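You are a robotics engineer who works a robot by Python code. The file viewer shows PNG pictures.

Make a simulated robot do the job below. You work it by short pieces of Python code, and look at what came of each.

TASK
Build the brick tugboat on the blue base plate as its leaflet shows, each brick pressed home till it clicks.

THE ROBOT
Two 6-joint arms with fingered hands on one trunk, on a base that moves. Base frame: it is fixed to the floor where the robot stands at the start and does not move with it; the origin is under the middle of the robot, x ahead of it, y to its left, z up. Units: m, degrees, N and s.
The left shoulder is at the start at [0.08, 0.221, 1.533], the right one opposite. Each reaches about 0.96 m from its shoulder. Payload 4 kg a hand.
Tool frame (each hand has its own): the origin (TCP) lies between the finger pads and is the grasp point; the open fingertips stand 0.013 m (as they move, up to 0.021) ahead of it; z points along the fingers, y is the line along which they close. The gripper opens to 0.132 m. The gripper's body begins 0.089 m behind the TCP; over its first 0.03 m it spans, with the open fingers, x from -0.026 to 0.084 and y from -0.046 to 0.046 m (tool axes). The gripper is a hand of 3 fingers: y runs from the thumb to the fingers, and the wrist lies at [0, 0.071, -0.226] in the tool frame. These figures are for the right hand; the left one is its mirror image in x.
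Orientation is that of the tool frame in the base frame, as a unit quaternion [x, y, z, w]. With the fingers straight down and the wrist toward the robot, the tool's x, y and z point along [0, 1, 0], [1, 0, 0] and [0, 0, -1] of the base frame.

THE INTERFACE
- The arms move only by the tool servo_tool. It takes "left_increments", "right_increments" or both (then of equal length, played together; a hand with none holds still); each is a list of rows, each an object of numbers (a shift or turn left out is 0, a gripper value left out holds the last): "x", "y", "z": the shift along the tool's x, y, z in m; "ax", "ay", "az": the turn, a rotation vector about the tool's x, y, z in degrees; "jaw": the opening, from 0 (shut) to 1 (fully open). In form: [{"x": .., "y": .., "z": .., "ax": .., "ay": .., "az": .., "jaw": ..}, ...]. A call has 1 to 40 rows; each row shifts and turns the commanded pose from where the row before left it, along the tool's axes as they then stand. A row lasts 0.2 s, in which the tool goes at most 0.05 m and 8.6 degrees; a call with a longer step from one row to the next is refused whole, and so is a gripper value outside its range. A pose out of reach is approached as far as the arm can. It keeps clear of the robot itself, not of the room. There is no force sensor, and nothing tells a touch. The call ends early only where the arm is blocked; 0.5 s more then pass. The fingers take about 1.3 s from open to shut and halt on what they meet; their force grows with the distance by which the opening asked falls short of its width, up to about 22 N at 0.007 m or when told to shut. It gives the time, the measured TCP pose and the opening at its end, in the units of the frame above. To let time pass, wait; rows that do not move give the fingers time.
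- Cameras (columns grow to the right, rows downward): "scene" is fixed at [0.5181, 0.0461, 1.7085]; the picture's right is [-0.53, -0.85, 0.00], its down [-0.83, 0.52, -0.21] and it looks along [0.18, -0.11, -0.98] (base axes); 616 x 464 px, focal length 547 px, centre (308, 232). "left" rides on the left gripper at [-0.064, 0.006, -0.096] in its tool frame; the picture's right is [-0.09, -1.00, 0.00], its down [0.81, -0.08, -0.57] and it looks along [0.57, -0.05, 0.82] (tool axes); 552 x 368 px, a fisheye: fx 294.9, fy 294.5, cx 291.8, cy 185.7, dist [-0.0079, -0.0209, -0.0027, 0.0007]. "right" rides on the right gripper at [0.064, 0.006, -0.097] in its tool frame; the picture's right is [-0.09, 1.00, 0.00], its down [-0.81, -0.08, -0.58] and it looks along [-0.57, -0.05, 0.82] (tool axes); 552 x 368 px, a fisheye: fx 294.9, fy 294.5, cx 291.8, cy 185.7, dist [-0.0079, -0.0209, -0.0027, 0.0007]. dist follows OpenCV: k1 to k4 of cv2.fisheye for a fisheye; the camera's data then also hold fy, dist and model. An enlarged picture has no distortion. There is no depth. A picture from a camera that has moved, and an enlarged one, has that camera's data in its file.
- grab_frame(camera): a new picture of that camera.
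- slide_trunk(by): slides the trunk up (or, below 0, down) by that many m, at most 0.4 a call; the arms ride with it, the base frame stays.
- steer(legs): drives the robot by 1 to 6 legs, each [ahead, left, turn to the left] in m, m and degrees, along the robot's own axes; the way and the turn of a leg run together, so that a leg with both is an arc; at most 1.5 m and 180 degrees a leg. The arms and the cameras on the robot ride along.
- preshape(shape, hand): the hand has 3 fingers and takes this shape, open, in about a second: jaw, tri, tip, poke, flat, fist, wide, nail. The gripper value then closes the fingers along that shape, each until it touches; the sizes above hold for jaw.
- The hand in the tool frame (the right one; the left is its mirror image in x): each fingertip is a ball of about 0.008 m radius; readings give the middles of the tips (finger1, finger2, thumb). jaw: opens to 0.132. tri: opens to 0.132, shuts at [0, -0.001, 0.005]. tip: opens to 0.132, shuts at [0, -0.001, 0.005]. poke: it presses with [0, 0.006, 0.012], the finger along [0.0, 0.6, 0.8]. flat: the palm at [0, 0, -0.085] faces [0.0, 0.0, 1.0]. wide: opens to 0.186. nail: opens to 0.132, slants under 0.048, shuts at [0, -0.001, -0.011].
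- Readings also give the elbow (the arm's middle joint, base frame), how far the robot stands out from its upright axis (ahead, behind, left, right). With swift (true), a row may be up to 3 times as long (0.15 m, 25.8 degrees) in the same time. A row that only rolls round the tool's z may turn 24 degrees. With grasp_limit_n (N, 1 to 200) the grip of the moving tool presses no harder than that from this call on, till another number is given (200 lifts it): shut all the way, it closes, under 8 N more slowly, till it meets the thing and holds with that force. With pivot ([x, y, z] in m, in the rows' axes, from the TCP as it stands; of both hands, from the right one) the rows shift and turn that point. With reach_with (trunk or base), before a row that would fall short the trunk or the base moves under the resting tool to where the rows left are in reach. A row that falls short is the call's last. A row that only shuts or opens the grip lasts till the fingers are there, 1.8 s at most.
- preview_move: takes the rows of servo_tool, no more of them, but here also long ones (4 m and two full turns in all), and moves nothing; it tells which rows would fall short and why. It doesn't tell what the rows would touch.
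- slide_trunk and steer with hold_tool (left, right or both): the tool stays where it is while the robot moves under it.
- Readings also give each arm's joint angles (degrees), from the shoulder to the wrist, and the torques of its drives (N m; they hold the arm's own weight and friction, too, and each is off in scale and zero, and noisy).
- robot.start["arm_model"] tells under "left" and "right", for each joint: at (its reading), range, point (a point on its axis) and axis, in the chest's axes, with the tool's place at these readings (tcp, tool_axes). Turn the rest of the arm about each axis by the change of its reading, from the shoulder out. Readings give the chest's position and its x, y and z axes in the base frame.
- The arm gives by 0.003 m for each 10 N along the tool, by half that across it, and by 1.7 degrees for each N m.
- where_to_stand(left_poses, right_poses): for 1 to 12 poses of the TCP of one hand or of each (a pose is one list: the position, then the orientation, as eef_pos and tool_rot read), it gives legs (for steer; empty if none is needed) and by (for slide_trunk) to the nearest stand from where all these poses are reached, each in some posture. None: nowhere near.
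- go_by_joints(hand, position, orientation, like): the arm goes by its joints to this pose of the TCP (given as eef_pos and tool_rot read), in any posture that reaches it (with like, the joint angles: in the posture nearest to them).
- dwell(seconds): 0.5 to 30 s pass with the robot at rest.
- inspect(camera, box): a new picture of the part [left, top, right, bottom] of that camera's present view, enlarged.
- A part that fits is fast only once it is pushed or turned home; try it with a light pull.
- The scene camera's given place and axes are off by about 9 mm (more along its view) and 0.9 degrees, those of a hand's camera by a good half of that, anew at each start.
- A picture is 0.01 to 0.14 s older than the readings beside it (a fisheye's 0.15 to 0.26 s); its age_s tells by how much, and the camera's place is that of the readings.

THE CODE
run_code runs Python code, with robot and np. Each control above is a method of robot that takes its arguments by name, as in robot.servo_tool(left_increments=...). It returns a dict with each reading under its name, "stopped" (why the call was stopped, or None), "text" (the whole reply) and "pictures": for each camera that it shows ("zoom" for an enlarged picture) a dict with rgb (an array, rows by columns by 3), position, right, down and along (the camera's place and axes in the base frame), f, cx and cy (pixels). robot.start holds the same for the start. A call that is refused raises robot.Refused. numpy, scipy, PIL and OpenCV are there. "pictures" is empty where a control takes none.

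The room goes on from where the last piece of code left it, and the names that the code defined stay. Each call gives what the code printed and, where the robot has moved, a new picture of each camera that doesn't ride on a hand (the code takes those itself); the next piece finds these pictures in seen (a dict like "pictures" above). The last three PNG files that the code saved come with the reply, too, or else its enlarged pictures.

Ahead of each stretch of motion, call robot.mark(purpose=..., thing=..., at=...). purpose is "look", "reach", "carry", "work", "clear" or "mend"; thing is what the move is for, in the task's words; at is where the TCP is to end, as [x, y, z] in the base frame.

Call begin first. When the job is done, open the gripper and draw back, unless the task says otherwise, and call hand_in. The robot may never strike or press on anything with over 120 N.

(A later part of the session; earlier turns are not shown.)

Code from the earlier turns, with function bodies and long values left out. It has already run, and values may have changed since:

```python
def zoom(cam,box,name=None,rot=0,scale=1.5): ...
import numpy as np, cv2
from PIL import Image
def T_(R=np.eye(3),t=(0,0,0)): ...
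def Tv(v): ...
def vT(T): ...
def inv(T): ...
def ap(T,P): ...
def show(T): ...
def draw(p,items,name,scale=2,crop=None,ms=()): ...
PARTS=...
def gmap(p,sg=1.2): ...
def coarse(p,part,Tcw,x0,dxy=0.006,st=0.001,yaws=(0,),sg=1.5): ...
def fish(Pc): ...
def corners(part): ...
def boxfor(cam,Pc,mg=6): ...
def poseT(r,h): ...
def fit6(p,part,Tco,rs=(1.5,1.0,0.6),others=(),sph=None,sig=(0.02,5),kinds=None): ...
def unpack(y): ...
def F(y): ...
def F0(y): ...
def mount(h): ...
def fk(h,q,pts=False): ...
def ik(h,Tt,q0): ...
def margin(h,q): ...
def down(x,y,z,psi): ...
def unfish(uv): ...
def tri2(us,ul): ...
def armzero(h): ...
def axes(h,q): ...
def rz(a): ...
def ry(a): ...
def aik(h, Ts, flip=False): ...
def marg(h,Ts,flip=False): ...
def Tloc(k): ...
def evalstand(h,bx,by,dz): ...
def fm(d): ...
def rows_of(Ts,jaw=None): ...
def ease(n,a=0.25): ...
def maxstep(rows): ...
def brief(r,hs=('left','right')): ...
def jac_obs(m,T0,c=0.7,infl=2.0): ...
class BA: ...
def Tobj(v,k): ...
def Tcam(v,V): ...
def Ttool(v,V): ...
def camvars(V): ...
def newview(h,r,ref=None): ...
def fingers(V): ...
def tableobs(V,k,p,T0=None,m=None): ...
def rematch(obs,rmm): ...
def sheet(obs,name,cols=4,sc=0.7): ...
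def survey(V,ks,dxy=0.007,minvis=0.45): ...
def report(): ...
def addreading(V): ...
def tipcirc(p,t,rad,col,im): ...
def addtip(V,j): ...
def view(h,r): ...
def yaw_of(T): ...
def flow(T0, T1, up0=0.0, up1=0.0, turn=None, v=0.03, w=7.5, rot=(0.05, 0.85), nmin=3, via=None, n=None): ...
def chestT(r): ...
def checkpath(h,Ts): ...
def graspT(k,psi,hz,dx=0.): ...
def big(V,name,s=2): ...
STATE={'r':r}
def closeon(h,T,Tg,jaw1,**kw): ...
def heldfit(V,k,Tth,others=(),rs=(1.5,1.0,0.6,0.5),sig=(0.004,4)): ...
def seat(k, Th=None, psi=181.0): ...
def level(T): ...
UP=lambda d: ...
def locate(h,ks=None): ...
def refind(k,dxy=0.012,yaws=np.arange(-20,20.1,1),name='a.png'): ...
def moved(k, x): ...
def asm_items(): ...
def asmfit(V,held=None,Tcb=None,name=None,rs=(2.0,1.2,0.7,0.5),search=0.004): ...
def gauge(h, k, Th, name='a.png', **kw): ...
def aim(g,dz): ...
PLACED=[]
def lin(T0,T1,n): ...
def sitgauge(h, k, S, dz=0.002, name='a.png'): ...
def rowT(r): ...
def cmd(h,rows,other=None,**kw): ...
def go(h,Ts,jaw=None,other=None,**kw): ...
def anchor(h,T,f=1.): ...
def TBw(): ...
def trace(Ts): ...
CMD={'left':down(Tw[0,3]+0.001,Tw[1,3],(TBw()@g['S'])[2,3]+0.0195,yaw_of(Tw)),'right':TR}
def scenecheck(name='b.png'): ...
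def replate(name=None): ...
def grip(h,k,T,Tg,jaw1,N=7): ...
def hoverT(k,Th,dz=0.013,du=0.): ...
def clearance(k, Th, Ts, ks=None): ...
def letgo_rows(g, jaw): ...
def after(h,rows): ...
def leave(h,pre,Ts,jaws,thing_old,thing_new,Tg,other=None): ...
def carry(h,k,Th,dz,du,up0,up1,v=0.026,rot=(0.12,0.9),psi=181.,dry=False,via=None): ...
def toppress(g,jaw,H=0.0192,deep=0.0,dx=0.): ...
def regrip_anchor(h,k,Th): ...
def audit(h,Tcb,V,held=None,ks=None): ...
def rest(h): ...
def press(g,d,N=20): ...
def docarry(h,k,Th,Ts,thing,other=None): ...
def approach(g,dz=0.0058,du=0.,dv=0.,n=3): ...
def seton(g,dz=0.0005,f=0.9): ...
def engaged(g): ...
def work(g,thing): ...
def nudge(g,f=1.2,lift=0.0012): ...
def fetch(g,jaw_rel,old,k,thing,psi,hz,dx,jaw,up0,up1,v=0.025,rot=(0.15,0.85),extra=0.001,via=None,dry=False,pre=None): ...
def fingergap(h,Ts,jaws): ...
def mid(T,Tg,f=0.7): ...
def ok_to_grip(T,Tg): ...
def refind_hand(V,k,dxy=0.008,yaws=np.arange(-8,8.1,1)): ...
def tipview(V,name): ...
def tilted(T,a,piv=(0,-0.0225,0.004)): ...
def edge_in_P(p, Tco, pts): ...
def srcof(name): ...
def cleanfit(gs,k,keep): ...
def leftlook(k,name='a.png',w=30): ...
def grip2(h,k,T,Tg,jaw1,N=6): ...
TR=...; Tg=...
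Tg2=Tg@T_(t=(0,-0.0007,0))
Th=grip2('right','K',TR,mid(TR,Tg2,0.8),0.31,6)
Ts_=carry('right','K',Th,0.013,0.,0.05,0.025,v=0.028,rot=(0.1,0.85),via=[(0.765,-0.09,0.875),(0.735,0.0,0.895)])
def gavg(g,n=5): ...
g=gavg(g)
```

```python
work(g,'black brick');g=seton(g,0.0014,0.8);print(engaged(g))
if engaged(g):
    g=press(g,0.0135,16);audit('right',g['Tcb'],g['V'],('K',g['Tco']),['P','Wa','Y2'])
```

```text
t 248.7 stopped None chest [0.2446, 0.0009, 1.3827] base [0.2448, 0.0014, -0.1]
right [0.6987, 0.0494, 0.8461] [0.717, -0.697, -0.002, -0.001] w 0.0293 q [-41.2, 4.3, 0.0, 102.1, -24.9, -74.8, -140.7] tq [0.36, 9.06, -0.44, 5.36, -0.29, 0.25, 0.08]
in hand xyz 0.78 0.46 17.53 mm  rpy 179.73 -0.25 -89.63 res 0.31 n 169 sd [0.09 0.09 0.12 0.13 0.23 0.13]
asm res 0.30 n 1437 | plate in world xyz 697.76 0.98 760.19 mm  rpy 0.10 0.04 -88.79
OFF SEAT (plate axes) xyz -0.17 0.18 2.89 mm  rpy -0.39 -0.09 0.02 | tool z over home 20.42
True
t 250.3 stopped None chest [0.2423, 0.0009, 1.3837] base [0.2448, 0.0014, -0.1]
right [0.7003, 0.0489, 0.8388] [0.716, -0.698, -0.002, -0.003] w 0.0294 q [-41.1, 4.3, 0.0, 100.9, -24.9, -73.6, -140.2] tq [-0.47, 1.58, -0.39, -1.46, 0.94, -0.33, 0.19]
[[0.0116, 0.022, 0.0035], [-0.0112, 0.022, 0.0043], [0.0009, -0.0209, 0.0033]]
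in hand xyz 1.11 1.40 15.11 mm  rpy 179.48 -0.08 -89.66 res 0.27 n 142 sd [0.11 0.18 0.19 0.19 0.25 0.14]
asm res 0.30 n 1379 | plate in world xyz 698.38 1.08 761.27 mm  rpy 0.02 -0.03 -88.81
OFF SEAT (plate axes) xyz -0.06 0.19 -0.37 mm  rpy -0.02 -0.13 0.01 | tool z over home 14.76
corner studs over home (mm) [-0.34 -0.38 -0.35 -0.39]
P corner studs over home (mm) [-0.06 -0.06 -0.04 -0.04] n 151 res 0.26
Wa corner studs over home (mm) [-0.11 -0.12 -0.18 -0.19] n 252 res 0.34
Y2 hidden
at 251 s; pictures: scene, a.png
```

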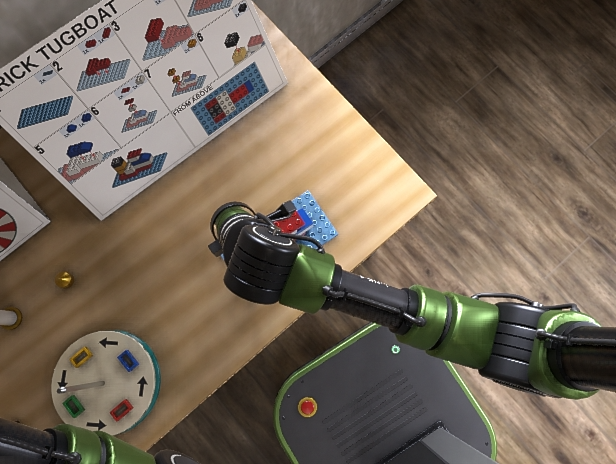

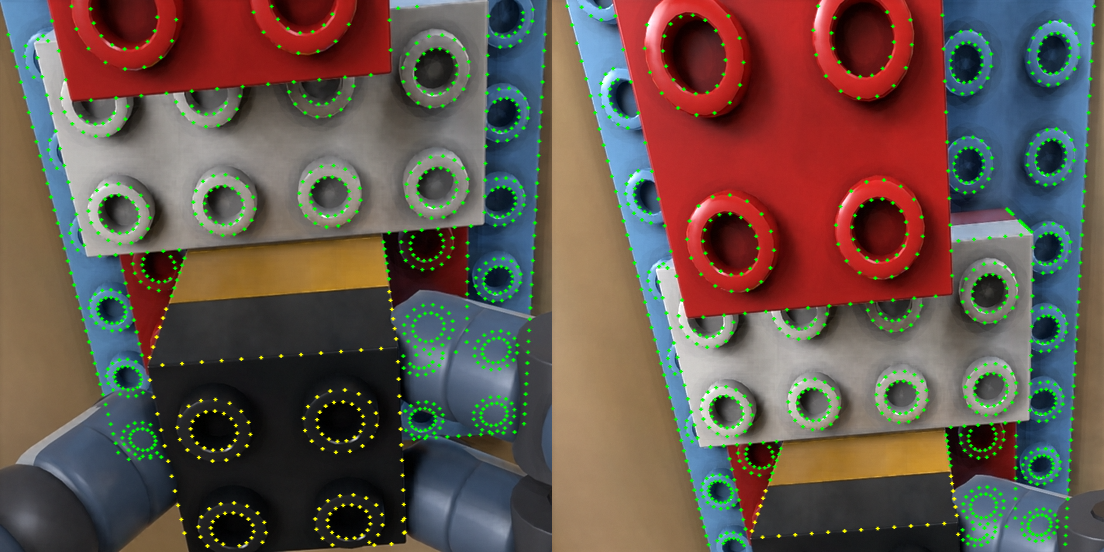

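```python
PLACED_before=list(PLACED)
over=(TBw()@g['Tt'])[2,3]-CMD['right'][2,3];print(over)
z_before=STATE['r']['right_eef_pos'][2]
robot.mark(purpose='work',thing='black brick',at=((TBw()@g['Tt'])[:3,3]+[0,0,0.004]).tolist())
d=over+0.0045
r=cmd('right',[{'z':-d*0.4},{'z':-d*0.4},{'z':-d*0.2}]);r=rest('right');print(z_before,r['right_eef_pos'],r['right_joint torques'])
gp=gauge('right','K',g['Th'],rs=(2.5,1.5,1.0,0.6,0.5));pl=leftlook('Y1','b.png',33)
```

```text
0.008819643795148324
t 251.7 stopped None chest [0.2451, 0.0011, 1.3821] base [0.2448, 0.0015, -0.1]
right [0.6975, 0.0497, 0.8426] [0.717, -0.697, -0.002, 0.0] w 0.0285 q [-41.4, 4.3, 0.0, 101.8, -24.9, -74.8, -140.5] tq [0.23, 10.58, -0.77, 6.7, -0.39, 0.27, 0.06]
0.8386 [0.6978, 0.0498, 0.8425] [-0.31, 9.98, -0.45, 7.25, -0.41, 0.23, 0.08]
in hand xyz 0.65 1.45 17.11 mm  rpy -179.62 1.55 -89.74 res 0.29 n 159 sd [0.09 0.09 0.12 0.12 0.24 0.14]
asm res 0.33 n 1424 | plate in world xyz 696.57 1.82 761.34 mm  rpy 1.26 0.31 -88.66
OFF SEAT (plate axes) xyz -0.22 0.22 -0.35 mm  rpy 0.13 0.13 0.00 | tool z over home 16.72
at 252 s; pictures: scene, a.png, b.png
```

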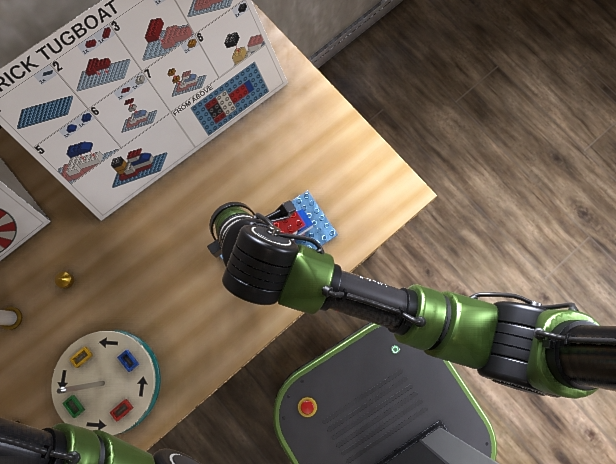

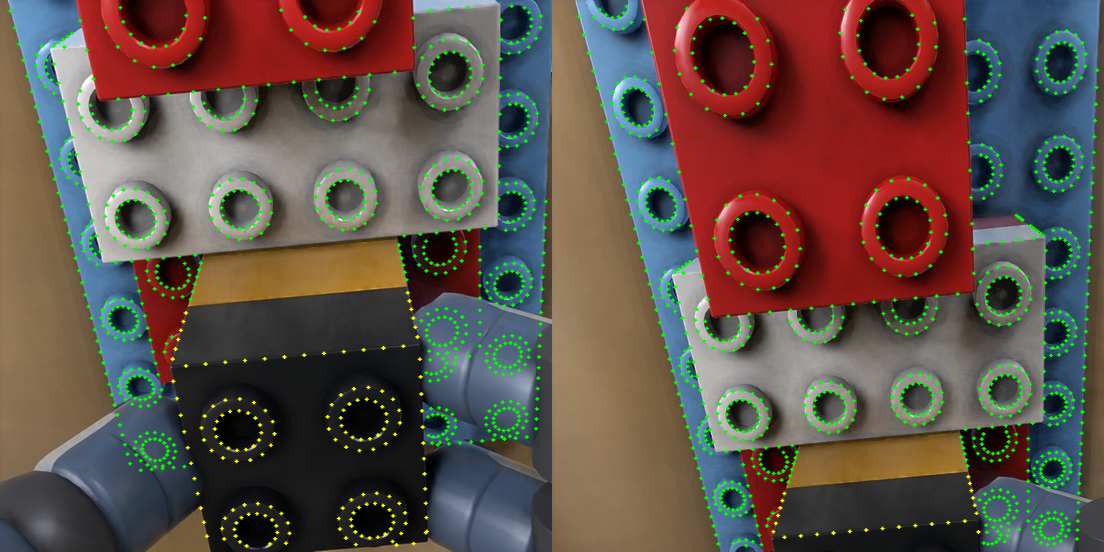

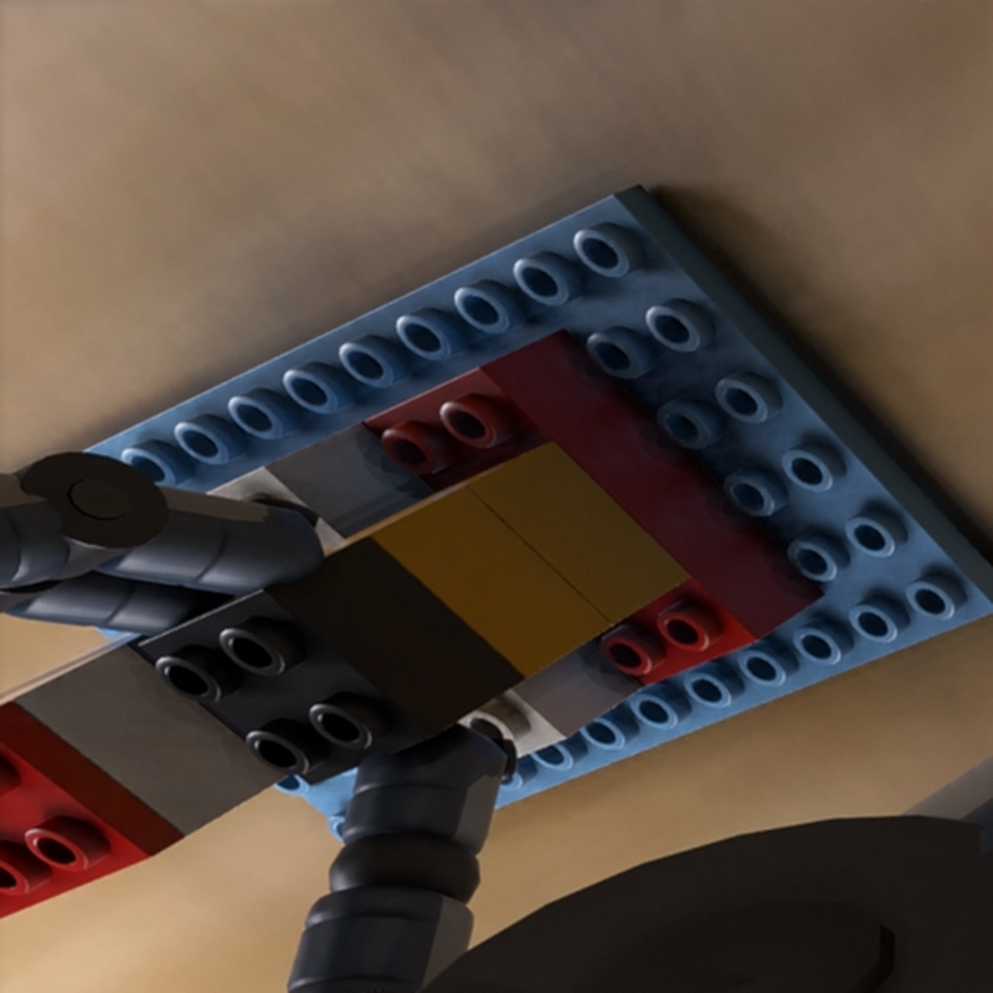

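```python
PLACED.append('K')
pre=[{'z':0.003},{'z':0.0003,'jaw':0.40},{'z':-0.001}]
T0=after('right',pre);Tend=down(0.61,-0.08,0.98,175.)
Ts_=flow(T0,Tend,0.06,0.,v=0.032,rot=(0.3,0.9));checkpath('right',Ts_);trace(Ts_);fingergap('right',Ts_,[0.40]*len(Ts_))
pv=robot.preview_move(right_increments=pre+rows_of(Ts_))['text'];print(pv[:100])
if pv.startswith('every row'):
    robot.mark(purpose='clear',thing='black brick',at=Tend[:3,3].tolist())
    r=cmd('right',pre,grasp_limit_n=200);print(r['right_gripper_width'])
    if r['right_gripper_width']>0.04:
        r=go('right',Ts_,[None]*3+[0.7]*(len(Ts_)-4));r=rest('right')
```

```text
right rows 9 margin 6.9 at 9 q [-34.0, -8.0, 0.0, 140.0, -24.0, -98.0, -152.0]
[[0.699, 0.049, 0.841], [0.699, 0.049, 0.852], [0.696, 0.046, 0.876], [0.687, 0.032, 0.902], [0.674, 0.013, 0.922], [0.659, -0.008, 0.939], [0.644, -0.031, 0.953], [0.628, -0.053, 0.966], [0.616, -0.072, 0.976], [0.61, -0.08, 0.98]]
finger gaps {'K': (10.2, 0)}
every row is in reach
right fingertips at the last pose, as now bent (base frame): [[0.585, -0.091, 
t 253.5 stopped None chest [0.2453, 0.0011, 1.3822] base [0.2448, 0.0014, -0.1]
right [0.6988, 0.0483, 0.841] [0.717, -0.697, -0.002, 0.0] w 0.052 q [-41.3, 4.1, 0.0, 101.6, -25.0, -74.3, -140.4] tq [0.18, 10.66, -0.41, 7.28, -0.27, 0.16, -0.07]
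0.052
t 255.8 stopped None chest [0.2448, 0.0007, 1.3822] base [0.2448, 0.0014, -0.1]
right [0.6091, -0.0807, 0.9833] [-0.677, 0.736, 0.001, 0.003] w 0.092 q [-34.2, -9.0, 0.0, 141.2, -23.9, -97.9, -151.7] tq [0.22, 3.86, -0.4, 6.7, -0.32, 0.28, 0.01]
at 256 s; pictures: scene
```

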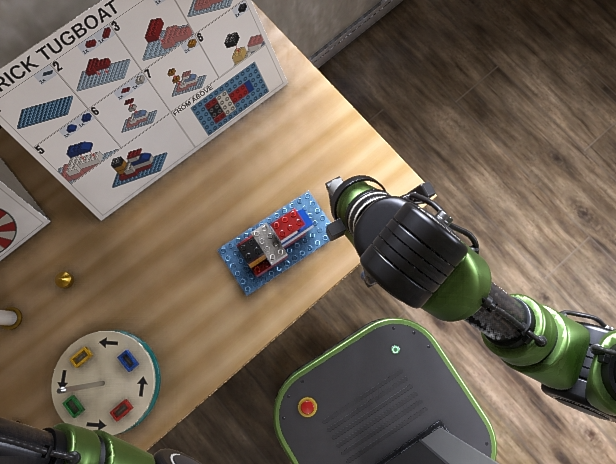

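```python
replate()
V=view('right',STATE['r']);Tcb=asmfit(V,None);audit('right',Tcb,V)
z1=zoom('scene',[205,180,350,305]);z2=zoom('scene',[95,50,290,205])
Image.fromarray(np.hstack([np.asarray(z1['rgb']),np.asarray(z2['rgb'])]).astype(np.uint8)).resize((1848,696),Image.LANCZOS).save('a.png')
b=boxfor('right',ap(Tcb,np.array([(x,y,z) for x in(-.075,.075) for y in(-.04,.04) for z in(0,.09)])),4);z3=zoom('right',b,'b.png',0,1.8)
z4=zoom('scene',[0,0,300,230],'c.png',0,2)
```

```text
plate was [ 6.9960e-01  6.0000e-04 -8.8712e+01] now [ 6.984e-01  4.000e-04 -8.843e+01] res 0.22
asm res 0.28 n 3376 | plate in world xyz 696.52 0.31 760.35 mm  rpy -0.01 -0.08 -88.45
Ra hidden
R3 corner studs over home (mm) [ 0.11 -0.04 -0.01 -0.17] n 30 res 0.10
Rb corner studs over home (mm) [-0.18 -0.31 -0.11 -0.25] n 85 res 0.26
Wb corner studs over home (mm) [-0.   -0.   -0.04 -0.04] n 30 res 0.05
Wa corner studs over home (mm) [-0.05 -0.03 -0.2  -0.18] n 174 res 0.33
S corner studs over home (mm) [-0.59 -0.63 -0.08 -0.13] n 70 res 0.48
B hidden
W hidden
P corner studs over home (mm) [-0.04 -0.08 -0.04 -0.08] n 270 res 0.30
Y1 hidden
Y2 hidden
K corner studs over home (mm) [-0.12 -0.2  -0.09 -0.16] n 191 res 0.35
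at 256 s; pictures: a.png, b.png, c.png
```

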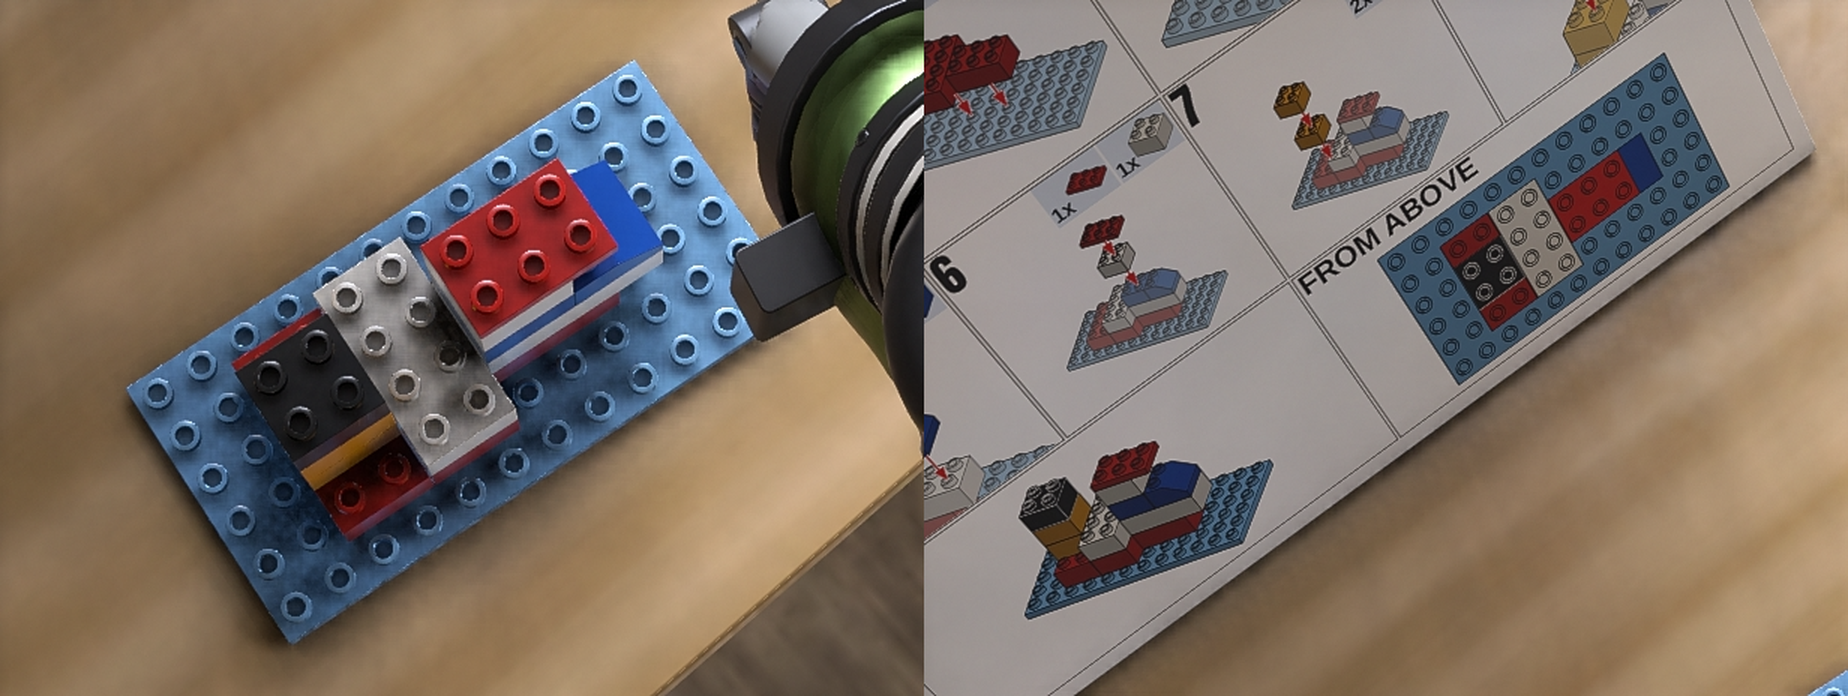

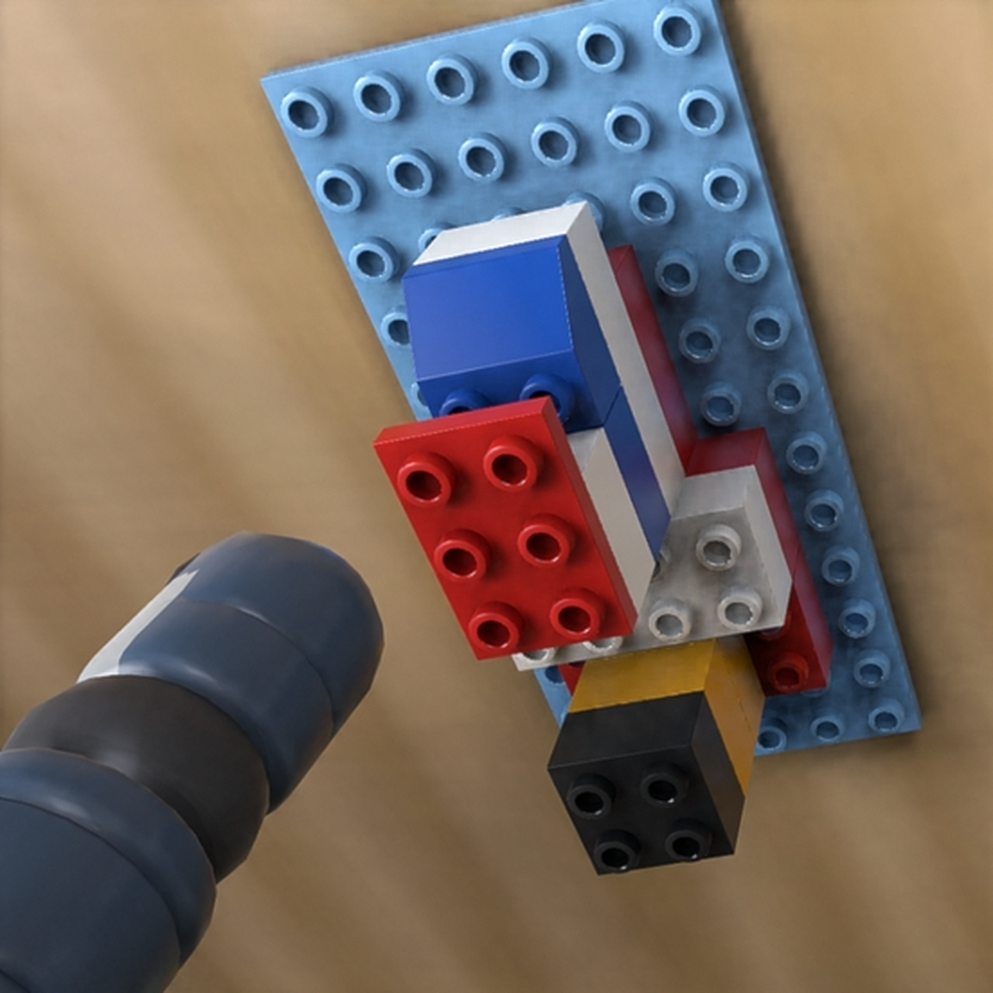

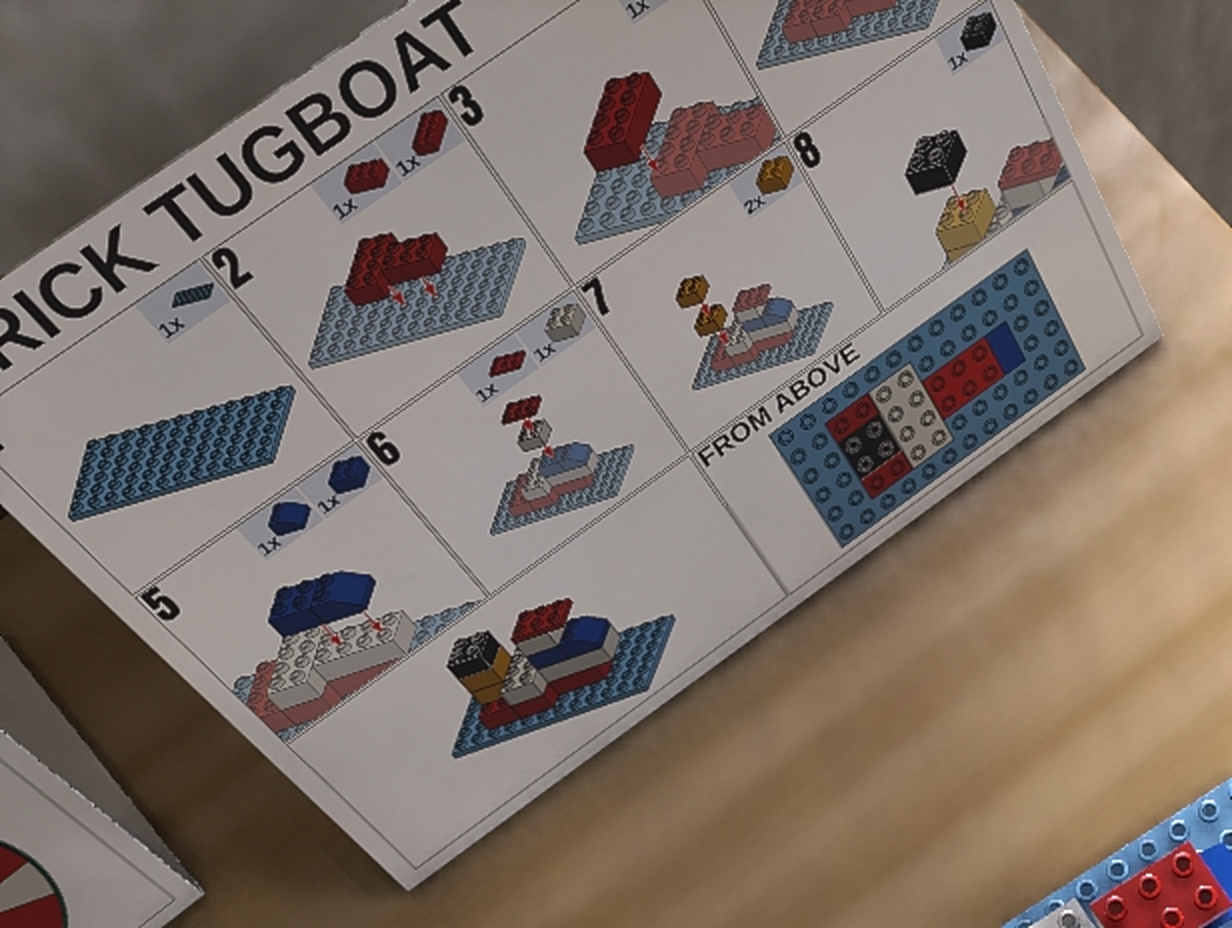

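Request:
hand_in()

```text
Handed in.
```

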